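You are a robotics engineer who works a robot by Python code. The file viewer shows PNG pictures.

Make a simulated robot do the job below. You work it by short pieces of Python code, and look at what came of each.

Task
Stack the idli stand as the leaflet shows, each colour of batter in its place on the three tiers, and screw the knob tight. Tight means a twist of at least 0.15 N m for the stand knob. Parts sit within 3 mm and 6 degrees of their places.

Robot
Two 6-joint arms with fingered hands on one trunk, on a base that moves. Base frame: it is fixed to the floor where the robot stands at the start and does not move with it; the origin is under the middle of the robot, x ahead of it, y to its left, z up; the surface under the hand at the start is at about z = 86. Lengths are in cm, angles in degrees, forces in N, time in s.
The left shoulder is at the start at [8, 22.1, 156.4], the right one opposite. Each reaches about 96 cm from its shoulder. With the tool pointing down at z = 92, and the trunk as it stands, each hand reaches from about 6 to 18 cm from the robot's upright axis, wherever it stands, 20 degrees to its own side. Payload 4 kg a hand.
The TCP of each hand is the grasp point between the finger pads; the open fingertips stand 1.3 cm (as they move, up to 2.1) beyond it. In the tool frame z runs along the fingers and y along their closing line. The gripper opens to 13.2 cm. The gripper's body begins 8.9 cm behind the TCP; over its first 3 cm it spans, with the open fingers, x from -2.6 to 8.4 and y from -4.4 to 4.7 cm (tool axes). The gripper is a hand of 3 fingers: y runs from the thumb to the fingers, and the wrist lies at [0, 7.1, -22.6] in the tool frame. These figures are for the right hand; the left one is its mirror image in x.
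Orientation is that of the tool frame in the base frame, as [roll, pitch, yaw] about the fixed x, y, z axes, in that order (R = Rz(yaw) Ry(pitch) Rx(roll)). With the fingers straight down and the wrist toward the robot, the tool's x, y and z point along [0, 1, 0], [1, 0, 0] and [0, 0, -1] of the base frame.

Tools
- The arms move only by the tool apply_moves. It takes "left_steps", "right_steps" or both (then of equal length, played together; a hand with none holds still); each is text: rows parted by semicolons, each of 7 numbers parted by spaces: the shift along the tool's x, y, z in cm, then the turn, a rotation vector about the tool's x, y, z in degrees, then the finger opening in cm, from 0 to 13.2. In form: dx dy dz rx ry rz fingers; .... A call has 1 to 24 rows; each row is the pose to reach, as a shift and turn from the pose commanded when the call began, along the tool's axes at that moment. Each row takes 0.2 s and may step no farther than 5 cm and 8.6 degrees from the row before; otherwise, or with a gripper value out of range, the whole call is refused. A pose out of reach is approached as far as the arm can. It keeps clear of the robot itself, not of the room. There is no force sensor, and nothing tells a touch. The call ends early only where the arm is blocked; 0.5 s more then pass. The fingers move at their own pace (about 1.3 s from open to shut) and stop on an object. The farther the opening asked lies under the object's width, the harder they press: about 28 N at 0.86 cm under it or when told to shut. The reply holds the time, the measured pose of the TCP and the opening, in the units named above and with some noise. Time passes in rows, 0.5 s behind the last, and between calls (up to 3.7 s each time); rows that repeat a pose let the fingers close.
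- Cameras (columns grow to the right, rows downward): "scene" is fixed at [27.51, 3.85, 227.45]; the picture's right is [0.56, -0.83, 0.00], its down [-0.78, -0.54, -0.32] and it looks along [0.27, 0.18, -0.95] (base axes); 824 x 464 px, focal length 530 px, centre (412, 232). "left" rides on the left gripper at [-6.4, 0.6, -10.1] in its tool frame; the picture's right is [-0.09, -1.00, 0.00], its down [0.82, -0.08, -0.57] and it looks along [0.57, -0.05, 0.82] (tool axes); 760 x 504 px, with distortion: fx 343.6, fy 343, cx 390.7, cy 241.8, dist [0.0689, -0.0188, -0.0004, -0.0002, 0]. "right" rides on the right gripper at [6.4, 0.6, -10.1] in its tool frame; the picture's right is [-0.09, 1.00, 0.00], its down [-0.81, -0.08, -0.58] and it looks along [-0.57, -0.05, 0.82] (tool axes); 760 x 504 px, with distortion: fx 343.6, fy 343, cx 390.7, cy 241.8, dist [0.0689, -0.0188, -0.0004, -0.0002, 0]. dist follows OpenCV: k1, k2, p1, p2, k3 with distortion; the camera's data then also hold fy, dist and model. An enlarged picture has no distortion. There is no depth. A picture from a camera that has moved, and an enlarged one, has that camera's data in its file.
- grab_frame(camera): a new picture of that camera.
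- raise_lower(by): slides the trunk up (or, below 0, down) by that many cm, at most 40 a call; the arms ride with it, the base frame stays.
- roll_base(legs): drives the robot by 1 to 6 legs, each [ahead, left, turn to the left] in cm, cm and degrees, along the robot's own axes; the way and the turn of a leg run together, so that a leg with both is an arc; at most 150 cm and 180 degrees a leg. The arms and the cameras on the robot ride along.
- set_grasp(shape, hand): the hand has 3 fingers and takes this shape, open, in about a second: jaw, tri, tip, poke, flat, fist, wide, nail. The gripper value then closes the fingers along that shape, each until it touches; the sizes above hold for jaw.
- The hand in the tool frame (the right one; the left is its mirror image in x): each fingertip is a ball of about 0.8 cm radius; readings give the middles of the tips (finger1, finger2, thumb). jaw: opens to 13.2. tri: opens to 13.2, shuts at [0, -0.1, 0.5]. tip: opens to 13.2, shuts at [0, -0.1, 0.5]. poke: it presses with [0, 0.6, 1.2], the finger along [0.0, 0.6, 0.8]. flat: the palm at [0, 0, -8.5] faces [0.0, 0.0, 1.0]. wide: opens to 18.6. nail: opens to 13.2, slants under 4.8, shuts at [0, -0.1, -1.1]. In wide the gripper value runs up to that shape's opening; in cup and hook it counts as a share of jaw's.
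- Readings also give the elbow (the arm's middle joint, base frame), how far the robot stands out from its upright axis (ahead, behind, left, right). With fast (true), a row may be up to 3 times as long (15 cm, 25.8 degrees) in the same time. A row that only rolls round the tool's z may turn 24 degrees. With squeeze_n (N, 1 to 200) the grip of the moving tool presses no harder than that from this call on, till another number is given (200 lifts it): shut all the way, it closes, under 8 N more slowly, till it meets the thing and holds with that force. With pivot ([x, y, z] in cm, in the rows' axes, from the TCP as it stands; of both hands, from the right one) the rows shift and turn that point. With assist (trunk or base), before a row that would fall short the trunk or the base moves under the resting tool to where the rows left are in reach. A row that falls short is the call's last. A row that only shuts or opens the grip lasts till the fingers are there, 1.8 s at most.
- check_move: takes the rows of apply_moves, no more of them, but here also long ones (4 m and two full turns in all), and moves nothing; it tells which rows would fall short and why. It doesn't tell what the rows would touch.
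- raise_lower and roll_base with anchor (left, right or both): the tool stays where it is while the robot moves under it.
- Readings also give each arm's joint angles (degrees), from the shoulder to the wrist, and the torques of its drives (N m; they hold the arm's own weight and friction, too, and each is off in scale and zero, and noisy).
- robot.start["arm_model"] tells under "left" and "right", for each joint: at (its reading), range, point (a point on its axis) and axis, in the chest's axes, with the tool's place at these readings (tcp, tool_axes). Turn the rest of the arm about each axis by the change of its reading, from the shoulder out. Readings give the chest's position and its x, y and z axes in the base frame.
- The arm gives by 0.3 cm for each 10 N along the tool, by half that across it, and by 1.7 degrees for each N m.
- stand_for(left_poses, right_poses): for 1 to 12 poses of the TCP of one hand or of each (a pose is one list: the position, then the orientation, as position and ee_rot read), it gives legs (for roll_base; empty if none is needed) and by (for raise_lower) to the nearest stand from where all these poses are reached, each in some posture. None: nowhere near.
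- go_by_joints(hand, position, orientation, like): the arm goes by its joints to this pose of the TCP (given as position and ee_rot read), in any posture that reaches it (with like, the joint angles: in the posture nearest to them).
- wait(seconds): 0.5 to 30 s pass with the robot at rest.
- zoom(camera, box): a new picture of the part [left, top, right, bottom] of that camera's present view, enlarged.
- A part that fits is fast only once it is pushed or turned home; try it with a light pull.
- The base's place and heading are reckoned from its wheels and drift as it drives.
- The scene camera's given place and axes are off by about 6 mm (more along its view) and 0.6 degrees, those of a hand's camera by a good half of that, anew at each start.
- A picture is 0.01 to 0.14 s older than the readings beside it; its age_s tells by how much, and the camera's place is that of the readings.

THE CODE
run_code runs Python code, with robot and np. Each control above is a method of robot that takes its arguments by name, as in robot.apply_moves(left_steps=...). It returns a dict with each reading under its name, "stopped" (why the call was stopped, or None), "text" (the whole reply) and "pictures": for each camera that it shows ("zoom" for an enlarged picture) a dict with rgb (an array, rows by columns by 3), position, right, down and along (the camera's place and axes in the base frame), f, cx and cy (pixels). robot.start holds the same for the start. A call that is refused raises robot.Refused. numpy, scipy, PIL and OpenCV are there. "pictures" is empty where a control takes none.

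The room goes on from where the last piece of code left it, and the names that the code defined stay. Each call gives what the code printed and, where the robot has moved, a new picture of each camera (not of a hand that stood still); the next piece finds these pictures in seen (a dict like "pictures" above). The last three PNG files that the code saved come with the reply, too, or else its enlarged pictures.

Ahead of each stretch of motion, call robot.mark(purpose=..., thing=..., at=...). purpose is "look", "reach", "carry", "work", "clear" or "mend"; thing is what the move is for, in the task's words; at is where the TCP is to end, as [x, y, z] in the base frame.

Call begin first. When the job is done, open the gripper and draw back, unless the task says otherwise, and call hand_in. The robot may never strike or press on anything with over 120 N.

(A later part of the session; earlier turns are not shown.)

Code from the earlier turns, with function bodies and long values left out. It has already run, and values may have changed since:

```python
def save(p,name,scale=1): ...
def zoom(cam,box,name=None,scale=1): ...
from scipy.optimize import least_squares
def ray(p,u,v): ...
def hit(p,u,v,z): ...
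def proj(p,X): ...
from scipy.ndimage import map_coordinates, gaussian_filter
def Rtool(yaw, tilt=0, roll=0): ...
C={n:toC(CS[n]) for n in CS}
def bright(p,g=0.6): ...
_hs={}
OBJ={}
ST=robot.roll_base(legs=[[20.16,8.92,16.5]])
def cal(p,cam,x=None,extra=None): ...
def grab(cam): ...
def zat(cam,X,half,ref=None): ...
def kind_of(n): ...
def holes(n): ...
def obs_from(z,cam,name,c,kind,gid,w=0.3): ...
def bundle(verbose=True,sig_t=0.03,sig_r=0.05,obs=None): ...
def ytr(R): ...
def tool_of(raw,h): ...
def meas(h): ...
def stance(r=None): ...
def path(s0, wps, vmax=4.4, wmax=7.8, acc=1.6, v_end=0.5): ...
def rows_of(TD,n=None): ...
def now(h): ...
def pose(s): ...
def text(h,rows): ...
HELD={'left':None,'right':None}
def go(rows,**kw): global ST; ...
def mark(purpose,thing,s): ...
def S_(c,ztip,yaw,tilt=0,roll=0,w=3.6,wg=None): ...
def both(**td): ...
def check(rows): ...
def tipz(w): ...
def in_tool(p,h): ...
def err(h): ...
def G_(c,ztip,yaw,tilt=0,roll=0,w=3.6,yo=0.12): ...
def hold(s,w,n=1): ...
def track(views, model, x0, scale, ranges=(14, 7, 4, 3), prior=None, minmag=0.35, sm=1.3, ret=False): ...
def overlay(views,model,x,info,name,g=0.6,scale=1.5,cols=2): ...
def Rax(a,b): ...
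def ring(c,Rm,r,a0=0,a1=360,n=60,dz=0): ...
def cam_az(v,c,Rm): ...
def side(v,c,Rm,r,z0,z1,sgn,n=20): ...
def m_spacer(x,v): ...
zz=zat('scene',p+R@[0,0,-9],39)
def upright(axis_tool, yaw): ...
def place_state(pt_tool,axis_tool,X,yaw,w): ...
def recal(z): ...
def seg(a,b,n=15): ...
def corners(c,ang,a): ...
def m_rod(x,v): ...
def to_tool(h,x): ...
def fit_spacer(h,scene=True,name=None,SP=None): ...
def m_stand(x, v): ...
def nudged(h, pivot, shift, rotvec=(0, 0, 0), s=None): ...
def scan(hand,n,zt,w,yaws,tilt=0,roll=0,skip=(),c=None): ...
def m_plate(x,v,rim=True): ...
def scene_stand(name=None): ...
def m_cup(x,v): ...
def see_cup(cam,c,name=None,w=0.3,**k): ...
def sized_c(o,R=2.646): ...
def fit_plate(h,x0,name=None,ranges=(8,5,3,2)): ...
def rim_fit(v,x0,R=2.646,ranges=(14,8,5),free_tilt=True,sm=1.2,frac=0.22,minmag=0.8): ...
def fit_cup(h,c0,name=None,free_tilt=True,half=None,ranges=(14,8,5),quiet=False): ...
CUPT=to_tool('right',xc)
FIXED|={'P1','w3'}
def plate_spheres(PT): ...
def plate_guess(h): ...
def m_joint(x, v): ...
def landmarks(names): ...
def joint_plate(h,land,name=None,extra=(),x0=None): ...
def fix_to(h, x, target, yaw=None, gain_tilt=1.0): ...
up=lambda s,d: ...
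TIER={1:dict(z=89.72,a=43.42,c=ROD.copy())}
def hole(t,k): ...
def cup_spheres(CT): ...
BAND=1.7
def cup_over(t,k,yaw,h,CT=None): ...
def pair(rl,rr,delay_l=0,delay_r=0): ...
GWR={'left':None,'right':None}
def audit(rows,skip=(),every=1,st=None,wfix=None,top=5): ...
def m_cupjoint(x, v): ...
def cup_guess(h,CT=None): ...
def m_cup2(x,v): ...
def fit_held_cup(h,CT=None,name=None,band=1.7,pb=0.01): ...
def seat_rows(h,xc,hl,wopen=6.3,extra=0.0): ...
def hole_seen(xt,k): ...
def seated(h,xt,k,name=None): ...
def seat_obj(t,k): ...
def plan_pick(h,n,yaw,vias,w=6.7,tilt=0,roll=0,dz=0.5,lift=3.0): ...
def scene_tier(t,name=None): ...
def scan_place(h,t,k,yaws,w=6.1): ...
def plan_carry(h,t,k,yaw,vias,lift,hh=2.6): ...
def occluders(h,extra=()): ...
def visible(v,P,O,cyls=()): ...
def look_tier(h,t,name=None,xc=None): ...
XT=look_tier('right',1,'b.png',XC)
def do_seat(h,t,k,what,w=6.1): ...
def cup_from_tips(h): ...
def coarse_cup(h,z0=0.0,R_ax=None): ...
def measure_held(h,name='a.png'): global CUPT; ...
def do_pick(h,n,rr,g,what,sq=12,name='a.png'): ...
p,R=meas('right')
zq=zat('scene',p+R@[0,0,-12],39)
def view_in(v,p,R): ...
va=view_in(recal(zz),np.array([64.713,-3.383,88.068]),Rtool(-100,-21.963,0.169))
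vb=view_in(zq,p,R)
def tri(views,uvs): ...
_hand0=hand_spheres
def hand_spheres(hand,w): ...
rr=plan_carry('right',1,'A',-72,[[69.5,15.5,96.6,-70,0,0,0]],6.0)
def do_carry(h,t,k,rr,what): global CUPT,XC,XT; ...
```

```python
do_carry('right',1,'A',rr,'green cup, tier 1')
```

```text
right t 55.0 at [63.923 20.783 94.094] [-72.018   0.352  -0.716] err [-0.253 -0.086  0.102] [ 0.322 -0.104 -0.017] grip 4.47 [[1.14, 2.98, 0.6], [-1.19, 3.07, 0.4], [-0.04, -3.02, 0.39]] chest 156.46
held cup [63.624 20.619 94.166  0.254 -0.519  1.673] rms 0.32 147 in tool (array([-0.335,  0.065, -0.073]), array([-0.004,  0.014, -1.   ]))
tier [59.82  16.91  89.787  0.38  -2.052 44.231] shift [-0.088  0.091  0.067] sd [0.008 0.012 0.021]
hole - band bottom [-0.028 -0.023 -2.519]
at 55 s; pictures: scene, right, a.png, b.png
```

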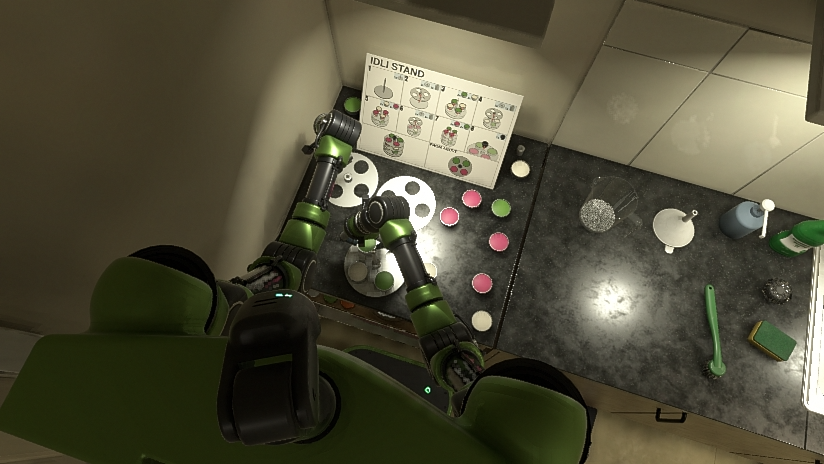

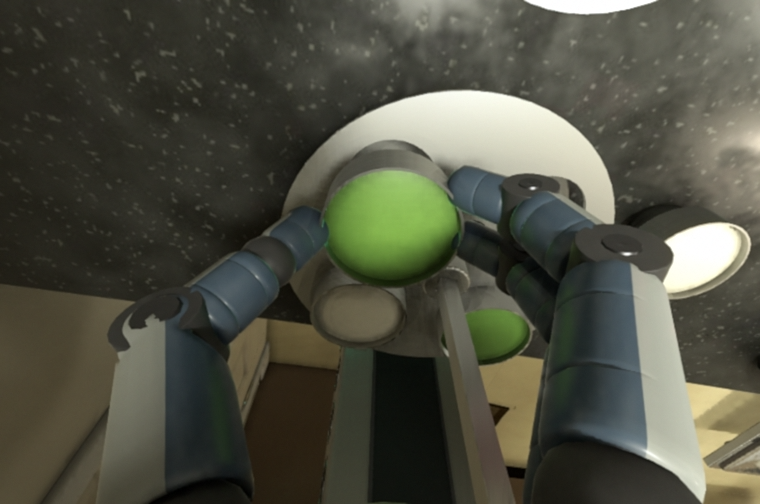

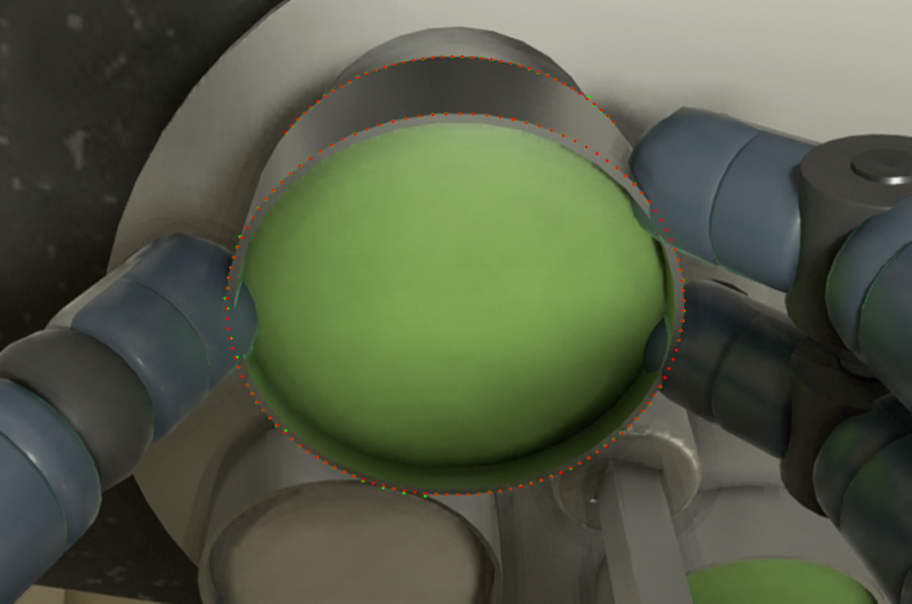

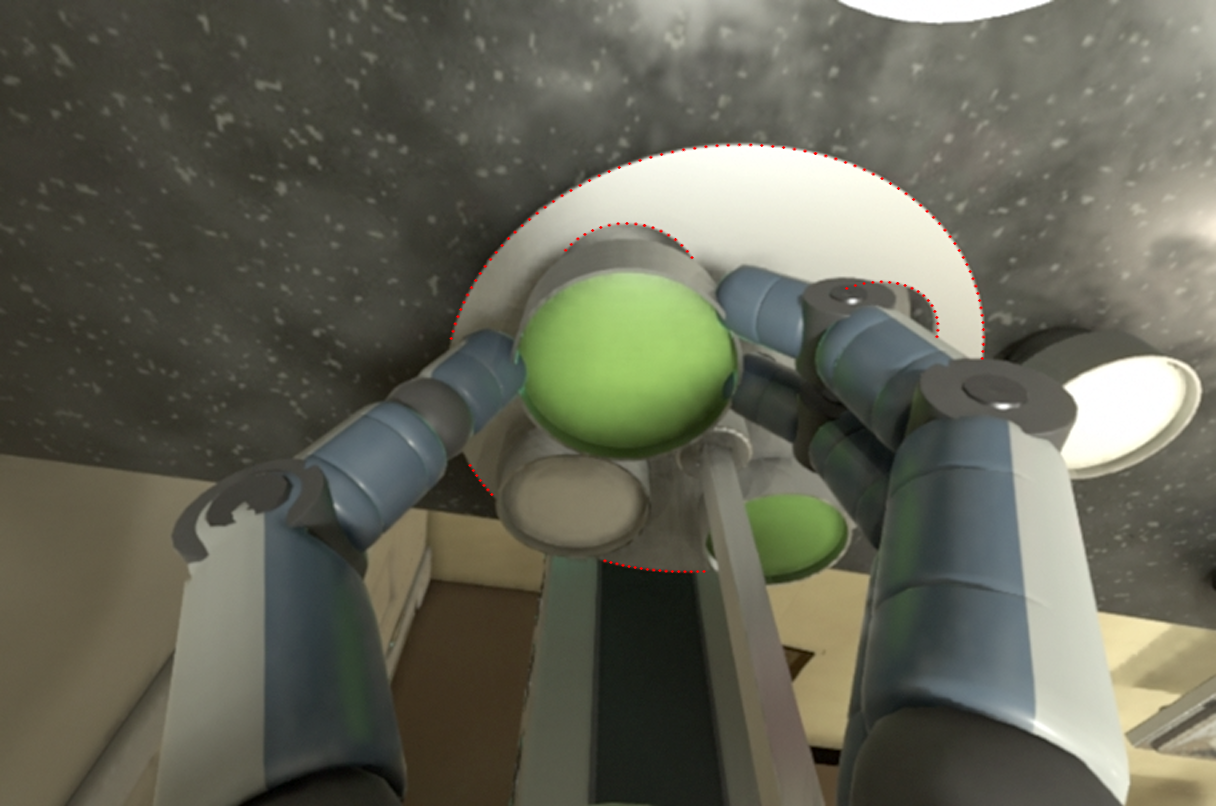

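```python
def do_seat(h,t,k,what,w=6.1,extra=0.03):
    rr=seat_rows(h,XC,hole_seen(XT,k),w,extra=extra); mark('carry',what,rr[-1]); r=go({h:rr}); HELD[h]=None; GWR[h]=None; seat_obj(t,k)
    xt=look_tier(h,t); x=seated(h,xt,k,'c.png'); d=x[:3]-hole_seen(xt,k)-[0,0,BAND]
    assert r['stopped'] is None and np.abs(d).max()<0.5, d
do_seat('right',1,'A','green cup, tier 1',extra=0.12)
scan('right','w2',88.95,6.6,range(-135,-95,5))
```

```text
right t 56.9 at [63.863 20.696 91.296] [-72.088  -0.215  -0.859] err [-0.299 -0.157 -0.053] [ 0.264 -0.128 -0.089] grip 6.02 [[1.13, 3.78, 0.48], [-1.18, 3.78, 0.61], [0.0, -3.89, 0.44]] chest 156.46
tier [59.766 16.908 89.653 -1.048 -1.143 44.222] shift [-0.141  0.089 -0.067] sd [0.008 0.015 0.02 ]
cup - seat [-0.176 -0.027 -0.229] tilt [-1.822 -0.248] rms 0.67 142
-135 16 [(0.75, 'knob', 'tip'), (2.33, 'tier1', 'tip')]
-130 24 [(1.05, 'knob', 'tip'), (1.96, 'tier1', 'tip')]
-125 31 [(1.39, 'knob', 'tip'), (1.61, 'tier1', 'tip')]
-120 38 [(1.28, 'tier1', 'tip'), (1.74, 'knob', 'tip')]
-115 44 [(0.98, 'tier1', 'tip'), (2.1, 'knob', 'tip')]
-110 48 [(0.7, 'tier1', 'tip'), (2.47, 'knob', 'tip')]
-105 51 [(0.46, 'tier1', 'tip'), (2.38, 'base', 'tip')]
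-100 48 [(0.25, 'tier1', 'tip'), (2.24, 'base', 'tip')]
at 57 s; pictures: scene, right, c.png
```

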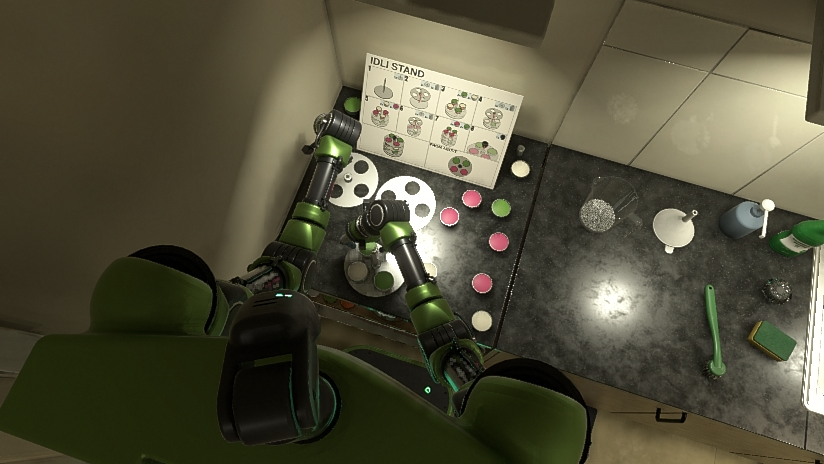

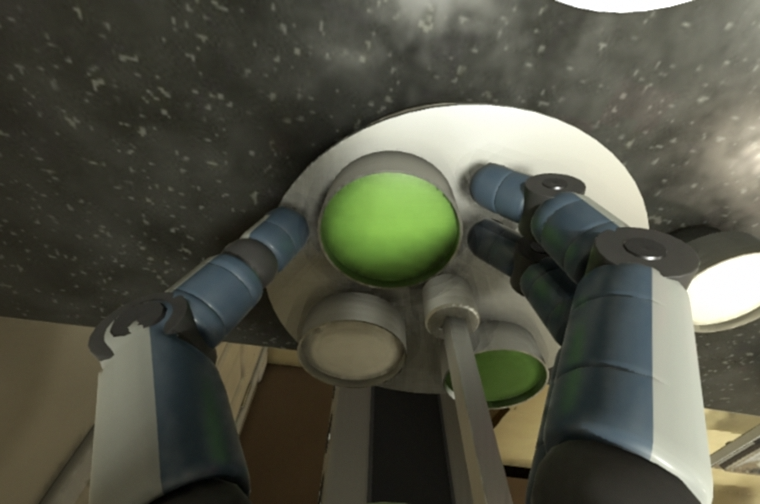

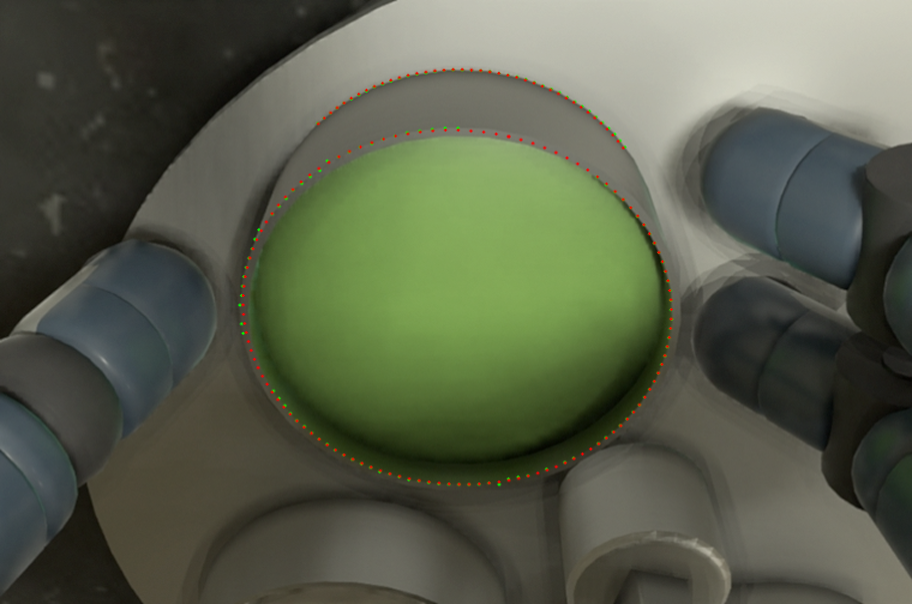

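```python
rr,g=plan_pick('right','w2',-122,[[67,13,95.8,-98,0,0,6.4]],w=6.7,lift=4.0)
```

```text
right 11 rows; joint margin (32.3, 8, array([-25.,  -9.,   0.,  99.,  24., -58., 140.])) max step 5.0 
    [(0.5, 'w2', 'tip', 10), (0.62, 'c1A', 'tip', 0), (1.29, 'tier1', 'tip', 10), (1.62, 'knob', 'tip', 10), (1.92, 'rod', 'bar', 0), (3.01, 'base', 'tip', 10)]
at 57 s; pictures: none, as the robot has not moved
```

```python
do_pick('right','w2',rr,g,'white cup, tier 1'); TIER[1]['x']=scene_tier(1,'b.png')
scan_place('right',1,'B',range(-130,-100,5))
```

```text
right t 60.9 at [62.431  3.25  89.504] [-122.059   -0.118    0.041] err [-0.248 -0.354 -0.004] [ 0.098  0.078 -0.059] grip 4.57 [[1.16, 3.25, 0.49], [-1.2, 3.0, 0.49], [0.01, -3.08, 0.34]] chest 156.37
held cup [62.483  3.176 89.446  0.826 -0.049  1.667] rms 0.3 156 in tool (array([0.084, 0.035, 0.057]), array([ 0.005,  0.012, -1.   ]))
scene tier [59.887 16.83  89.72  -0.91  -1.302 43.488] rms 0.2 325
-130 (6, [(-0.01, 'rod', 'bar'), (1.17, 'c1C', 'tip')]) 5
-125 (13, [(0.15, 'rod', 'bar'), (1.13, 'c1A', 'tip')]) 12
-120 (21, [(0.41, 'rod', 'bar'), (0.84, 'c1A', 'tip')]) 19
-115 (27, [(0.58, 'c1A', 'tip'), (0.64, 'rod', 'band')]) 26
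-110 (34, [(0.36, 'c1A', 'tip'), (0.66, 'rod', 'band')]) 32
-105 (40, [(0.18, 'c1A', 'tip'), (0.76, 'rod', 'band')]) 38
at 61 s; pictures: scene, right, a.png, b.png
```

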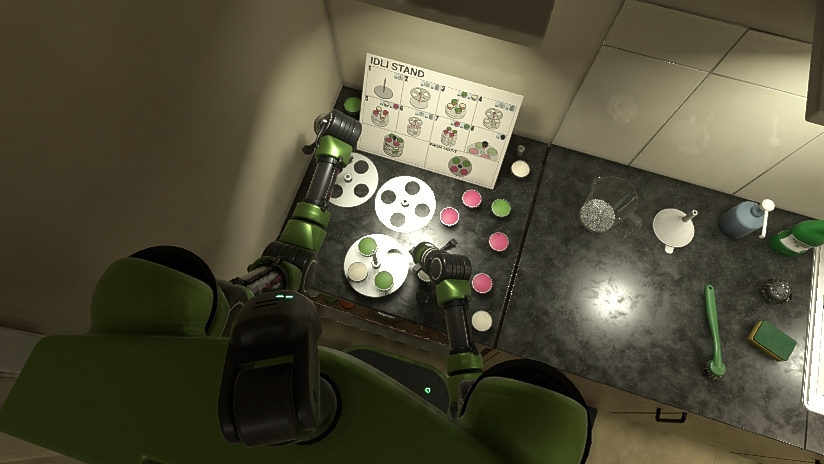

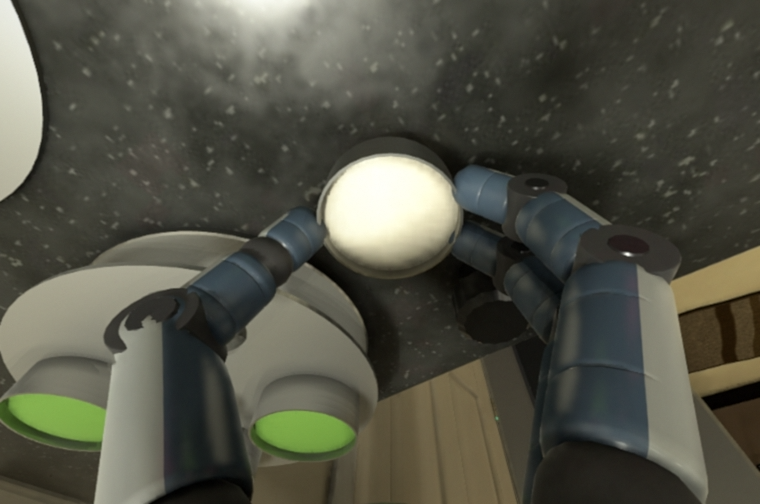

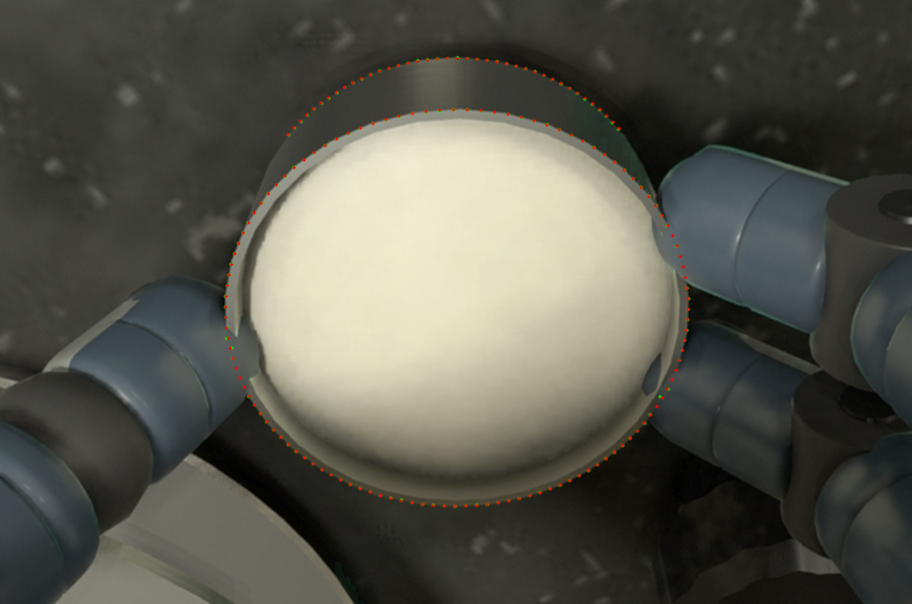

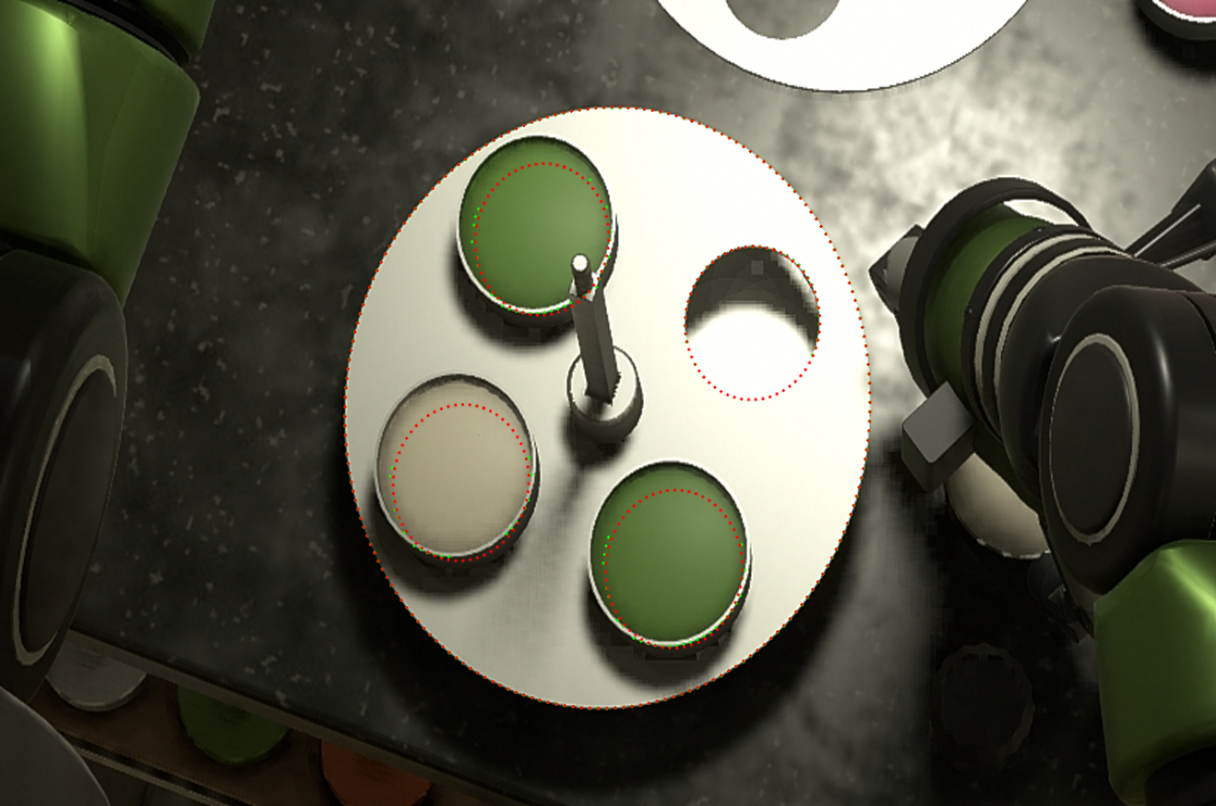

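```python
rr=plan_carry('right',1,'B',-115,[],6.2)
do_carry('right',1,'B',rr,'white cup, tier 1')
```

```text
right 7 rows; joint margin (24.8, 5, array([-36.,   0.,   0.,  95.,  20., -61., 147.])) max step 4.0 
    [(1.15, 'tier1', 'held', 6), (1.35, 'rod', 'bar', 6), (2.0, 'knob', 'tip', 0), (2.11, 'c1A', 'tip', 6), (2.64, 'sp1', 'held', 6), (2.66, 'c1C', 'held', 6)]
right t 62.9 at [63.333 13.123 94.421] [-115.131    0.396   -0.536] err [-0.278 -0.143  0.294] [ 0.085 -0.169 -0.13 ] grip 4.56 [[1.2, 3.03, 0.45], [-1.2, 3.0, 0.49], [0.01, -3.19, 0.43]] chest 156.37
held cup [63.404 13.036 94.349  0.462  0.016  1.671] rms 0.34 126 in tool (array([0.101, 0.047, 0.073]), array([ 0.011,  0.017, -1.   ]))
tier [59.821 16.966 89.784 -0.91  -1.226 43.677] shift [-0.065  0.136  0.064] sd [0.008 0.017 0.03 ]
hole - band bottom [ 0.073  0.088 -2.726]
at 63 s; pictures: scene, right, a.png, b.png
```

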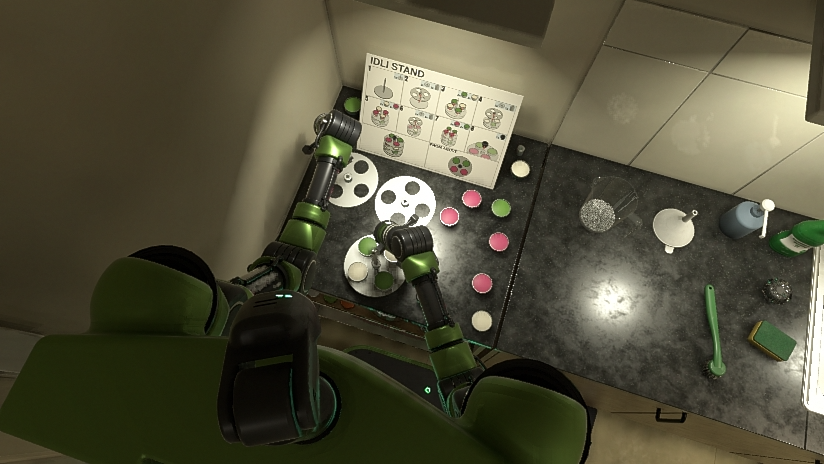

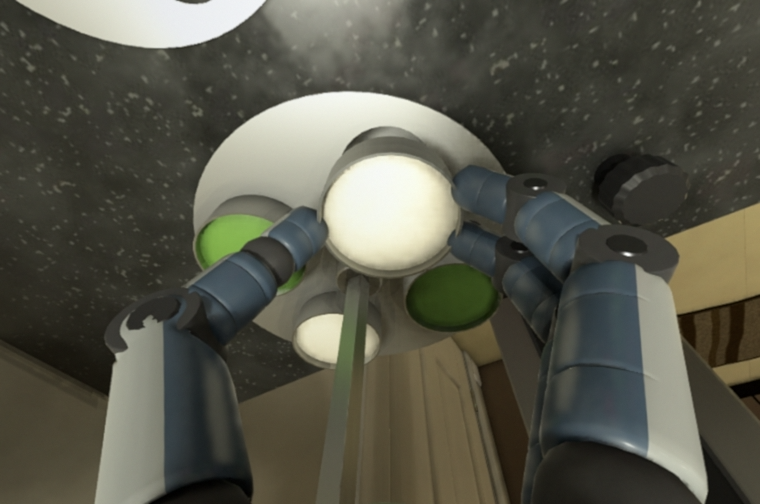

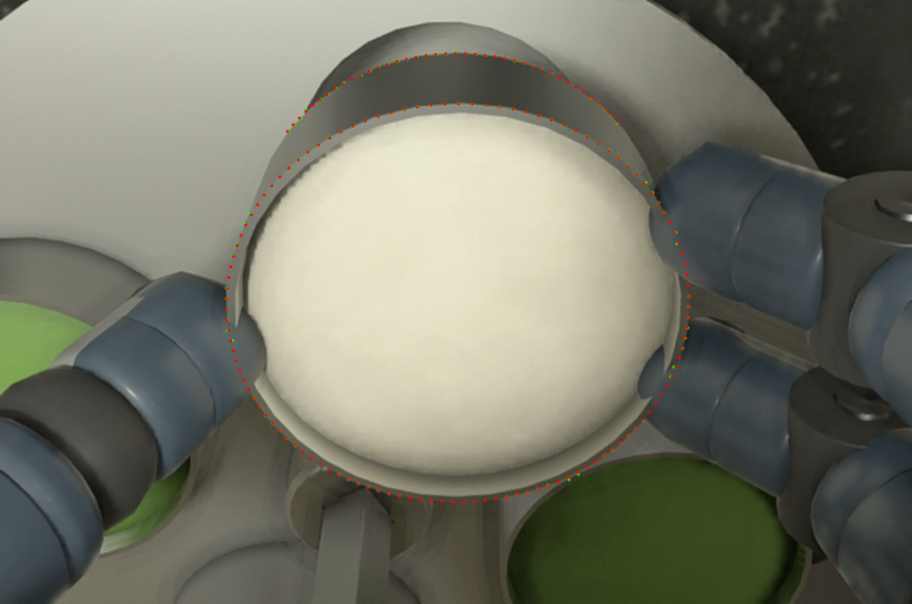

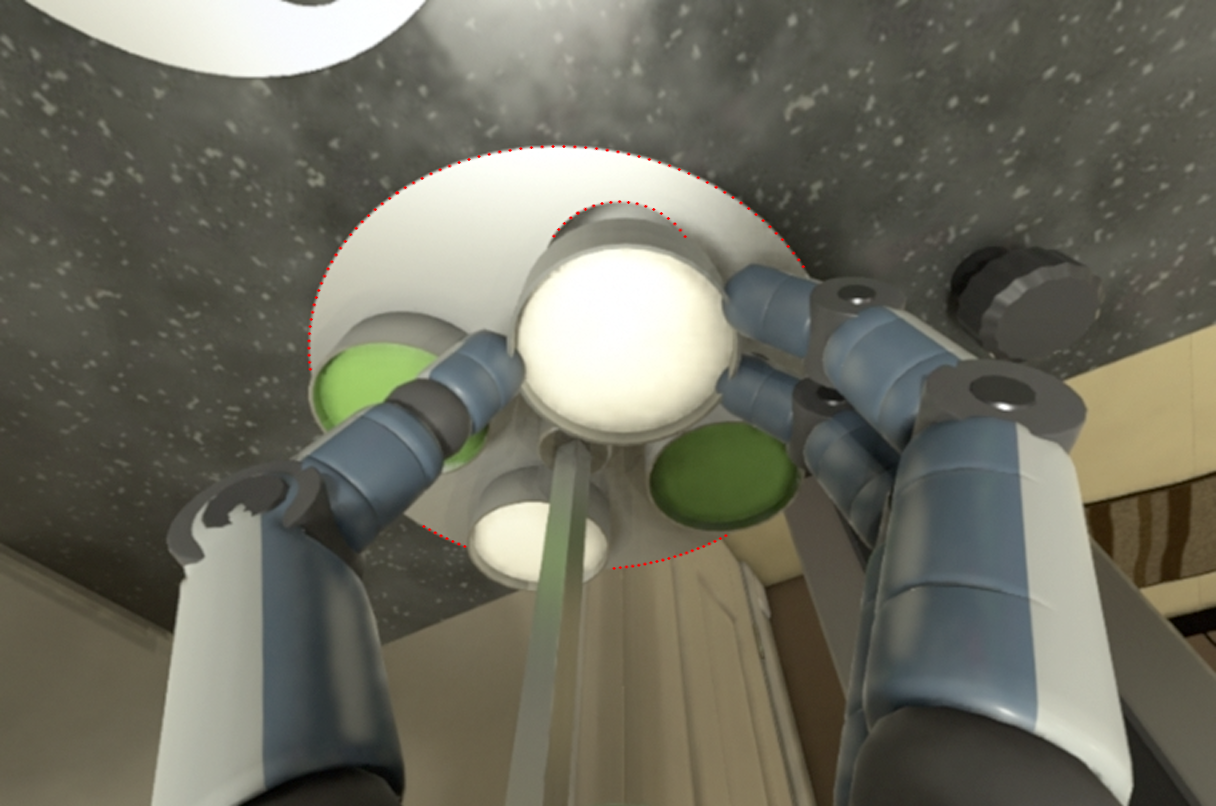

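```python
do_seat('right',1,'B','white cup, tier 1',extra=0.08)
refL=grab('left'); za=cal(zoom('left',[400,190,640,420]),'left'); save(bright(za,0.55),'a.png',2)
zb_=cal(zoom('scene',[305,50,405,160]),'scene'); save(bright(zb_,0.6),'b.png',2)
```

```text
right t 64.9 at [63.539 13.037 91.25 ] [-115.124    0.74    -0.843] err [-0.144 -0.331 -0.069] [ 0.124 -0.335 -0.124] grip 6.01 [[1.29, 3.81, 0.54], [-1.21, 3.83, 0.58], [-0.01, -3.92, 0.42]] chest 156.37
tier [59.836 16.676 89.612  0.042 -0.187 43.488] shift [-0.051 -0.154 -0.108] sd [0.008 0.031 0.047]
cup - seat [ 0.016  0.054 -0.109] tilt [ 1.864 -2.916] rms 1.26 144
at 65 s; pictures: scene, right, c.png, a.png, b.png
```

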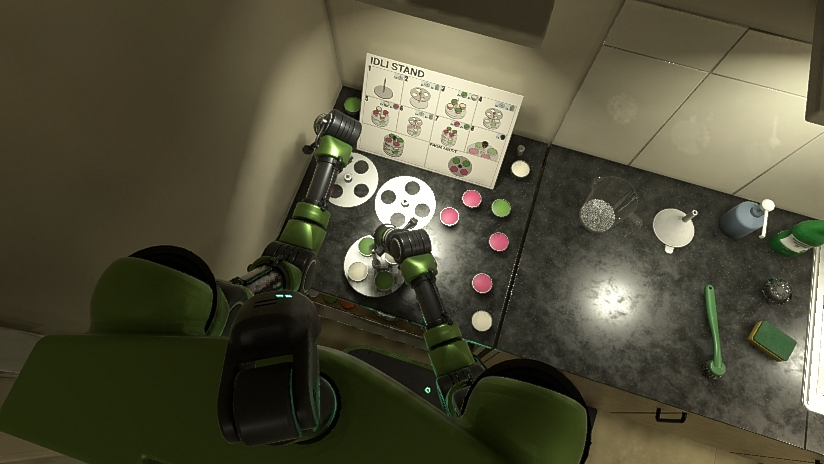

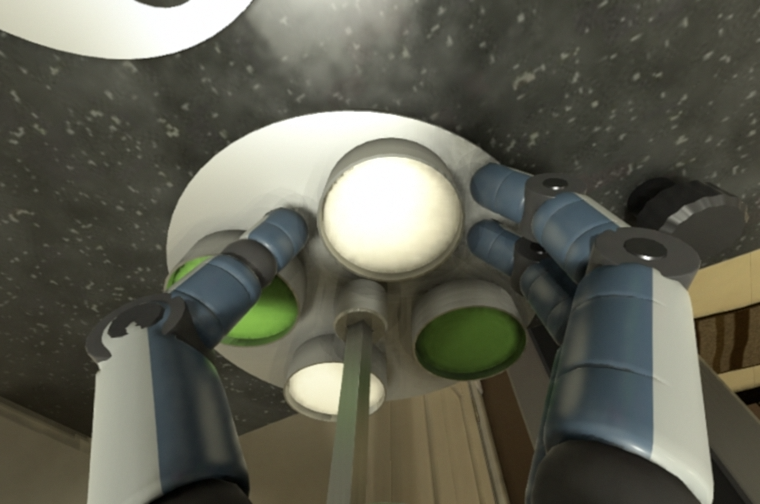

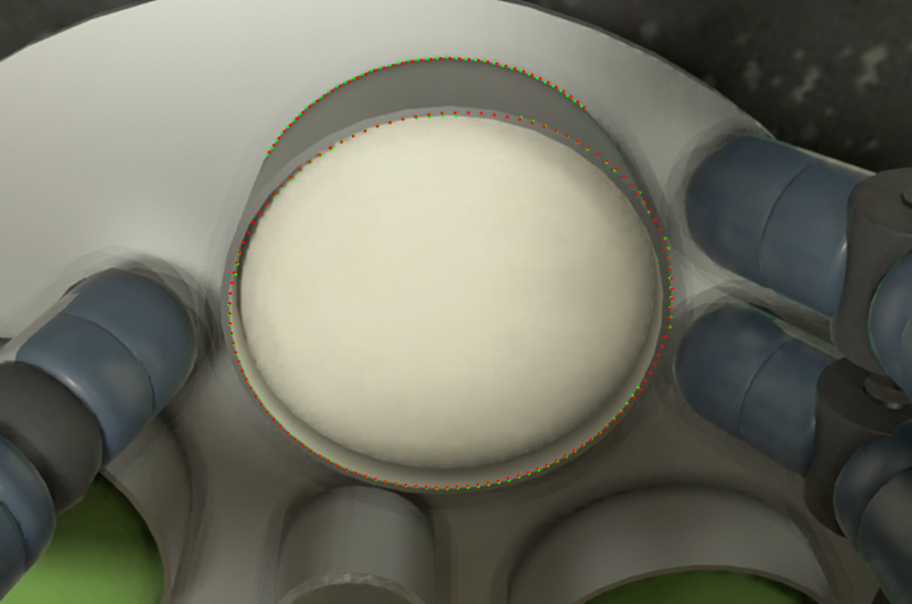

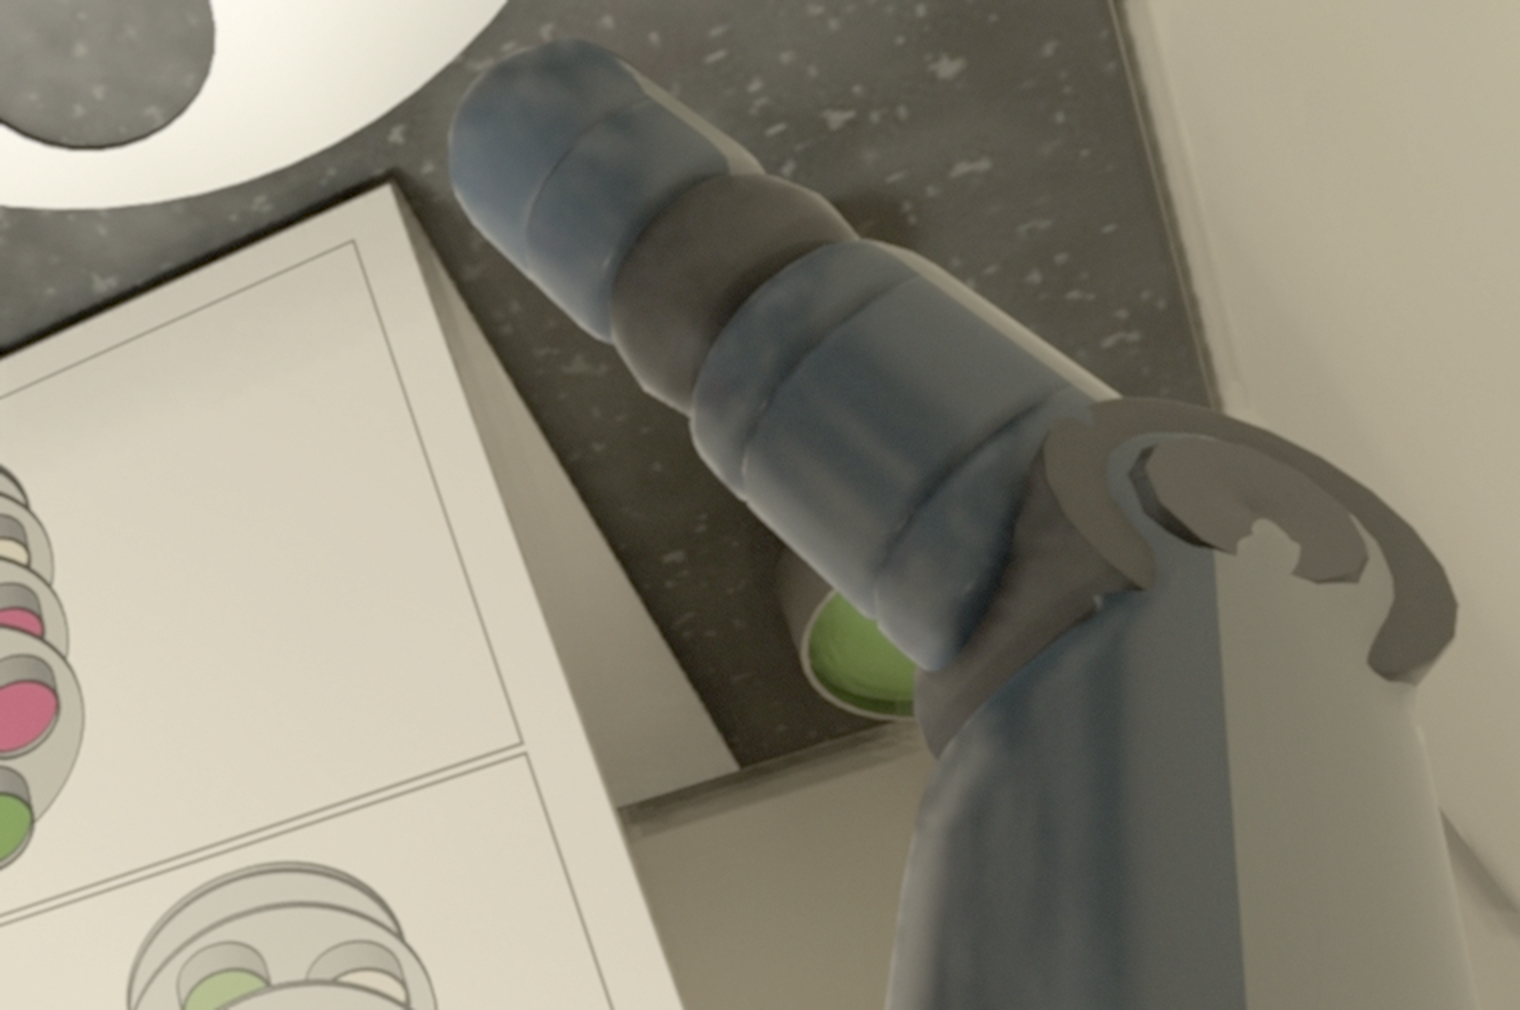

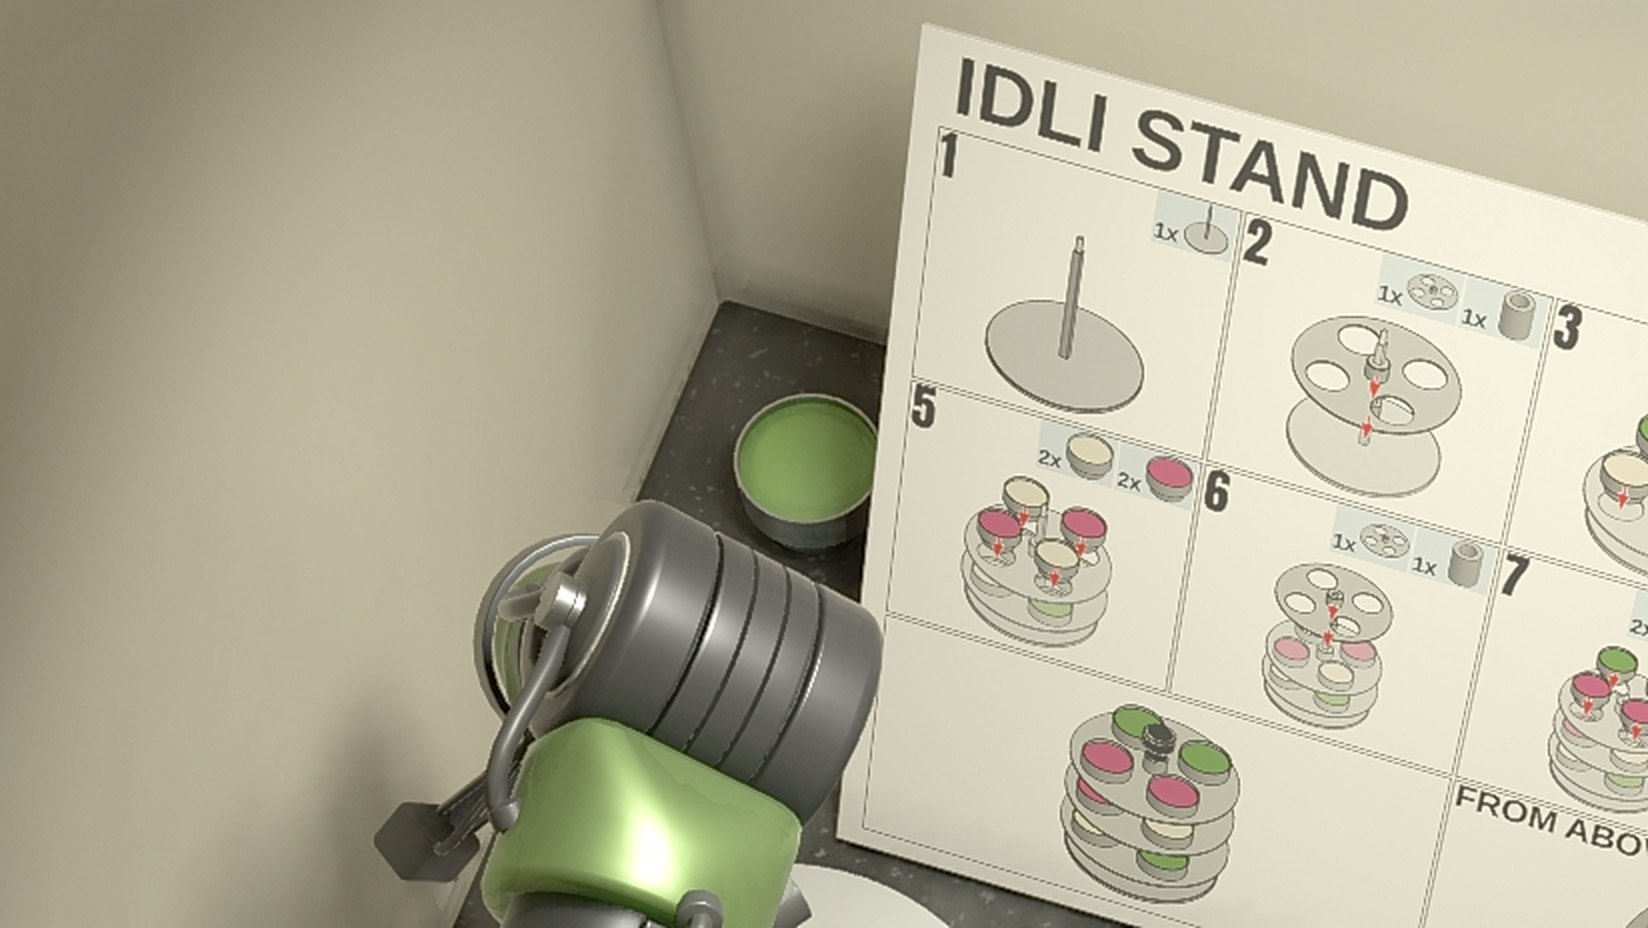

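```python
T0=86.25
print('leaflet BL',tri([za,zb_],[(195,91.5),(418,419)]),hit(za,195,91.5,T0+0.2),hit(zb_,418,419,T0+0.2))
print('foot far',hit(za,741/2,768/2,T0+0.1),hit(za,618/2,808/2,T0+0.1))
print('counter edge L',hit(za,1110/2,0,T0),hit(za,1213/2,405/2,T0),'strip',hit(za,1128/2,0,T0),hit(za,1226/2,405/2,T0))
print('counter edge S',hit(zb_,721/2,302/2,T0),hit(zb_,637/2,500/2,T0),hit(zb_,885/2,345/2,T0))
def on_v(v,u_,v_,val):
    d=ray(v,u_,v_)[0]; return v['position']+d*(val-v['position'][1])/d[1]
print('leaflet edge',on_v(zb_,924/2,24/2,34.6),on_v(za,683/2,1008/2,34.6),on_v(za,618/2,808/2,34.6))
# leaflet's left edge as the meeting of the two viewing planes
def vplane(v,a,b): n=np.cross(ray(v,*a)[0],ray(v,*b)[0]); n/=np.linalg.norm(n); return n,n@v['position']
n1,d1=vplane(za,(195,91.5),(683/2,1008/2)); n2,d2=vplane(zb_,(418,419),(462,12))
for z_ in (87,95,105,111): print(np.linalg.solve([n1,n2,[0,0,1]],[d1,d2,z_]))
# the wall corner (a vertical line) from the two cameras
n1,d1=vplane(zb_,(717/2,285/2),(660/2,5/2)); print('corner plane',n1,d1)
for z_ in (88,100,110):
    for u_ in (112.2,112.6): print(z_,u_,(d1-n1[0]*u_-n1[2]*z_)/n1[1],end=' | ')
print(); print(C['g1'],C['s1'],C['w1'],C['s2'])
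zc=cal(zoom('scene',[480,125,580,205]),'scene'); save(bright(zc,0.6),'a.png',2)
zd=cal(zoom('left',[520,0,660,140]),'left'); save(bright(zd,0.6),'b.png',1.5)
```

```text
leaflet BL [92.23  34.515 86.891] [92.539 34.432 86.45 ] [92.406 34.623 86.45 ]
foot far [111.771  34.432  86.35 ] [111.826  31.308  86.35 ]
counter edge L [95.257 46.183 86.25 ] [105.329  46.161  86.25 ] strip [95.402 46.438 86.25 ] [105.454  46.382  86.25 ]
counter edge S [111.942  46.219  86.25 ] [103.139  46.2    86.25 ] [112.08   39.846  86.25 ]
leaflet edge [107.658  34.6   112.237] [98.218 34.6   98.499] [97.356 34.6   96.087]
[92.328 34.519 87.   ]
[96.957 34.486 95.   ]
[102.742  34.444 105.   ]
[106.214  34.419 111.   ]
corner plane [ 0.503 -0.864 -0.003] 16.0813625749366
88 112.2 46.38663019666296 | 88 112.6 46.619271261465904 | 100 112.2 46.350401009955796 | 100 112.6 46.58304207475873 | 110 112.2 46.32021002103315 | 110 112.6 46.55285108583609 | 
[104.905  39.901  89.488] [97.657 40.241 88.99 ] [ 99.831 -13.173  89.488] [106.446 -11.721  88.99 ]
at 65 s; pictures: a.png, b.png
```

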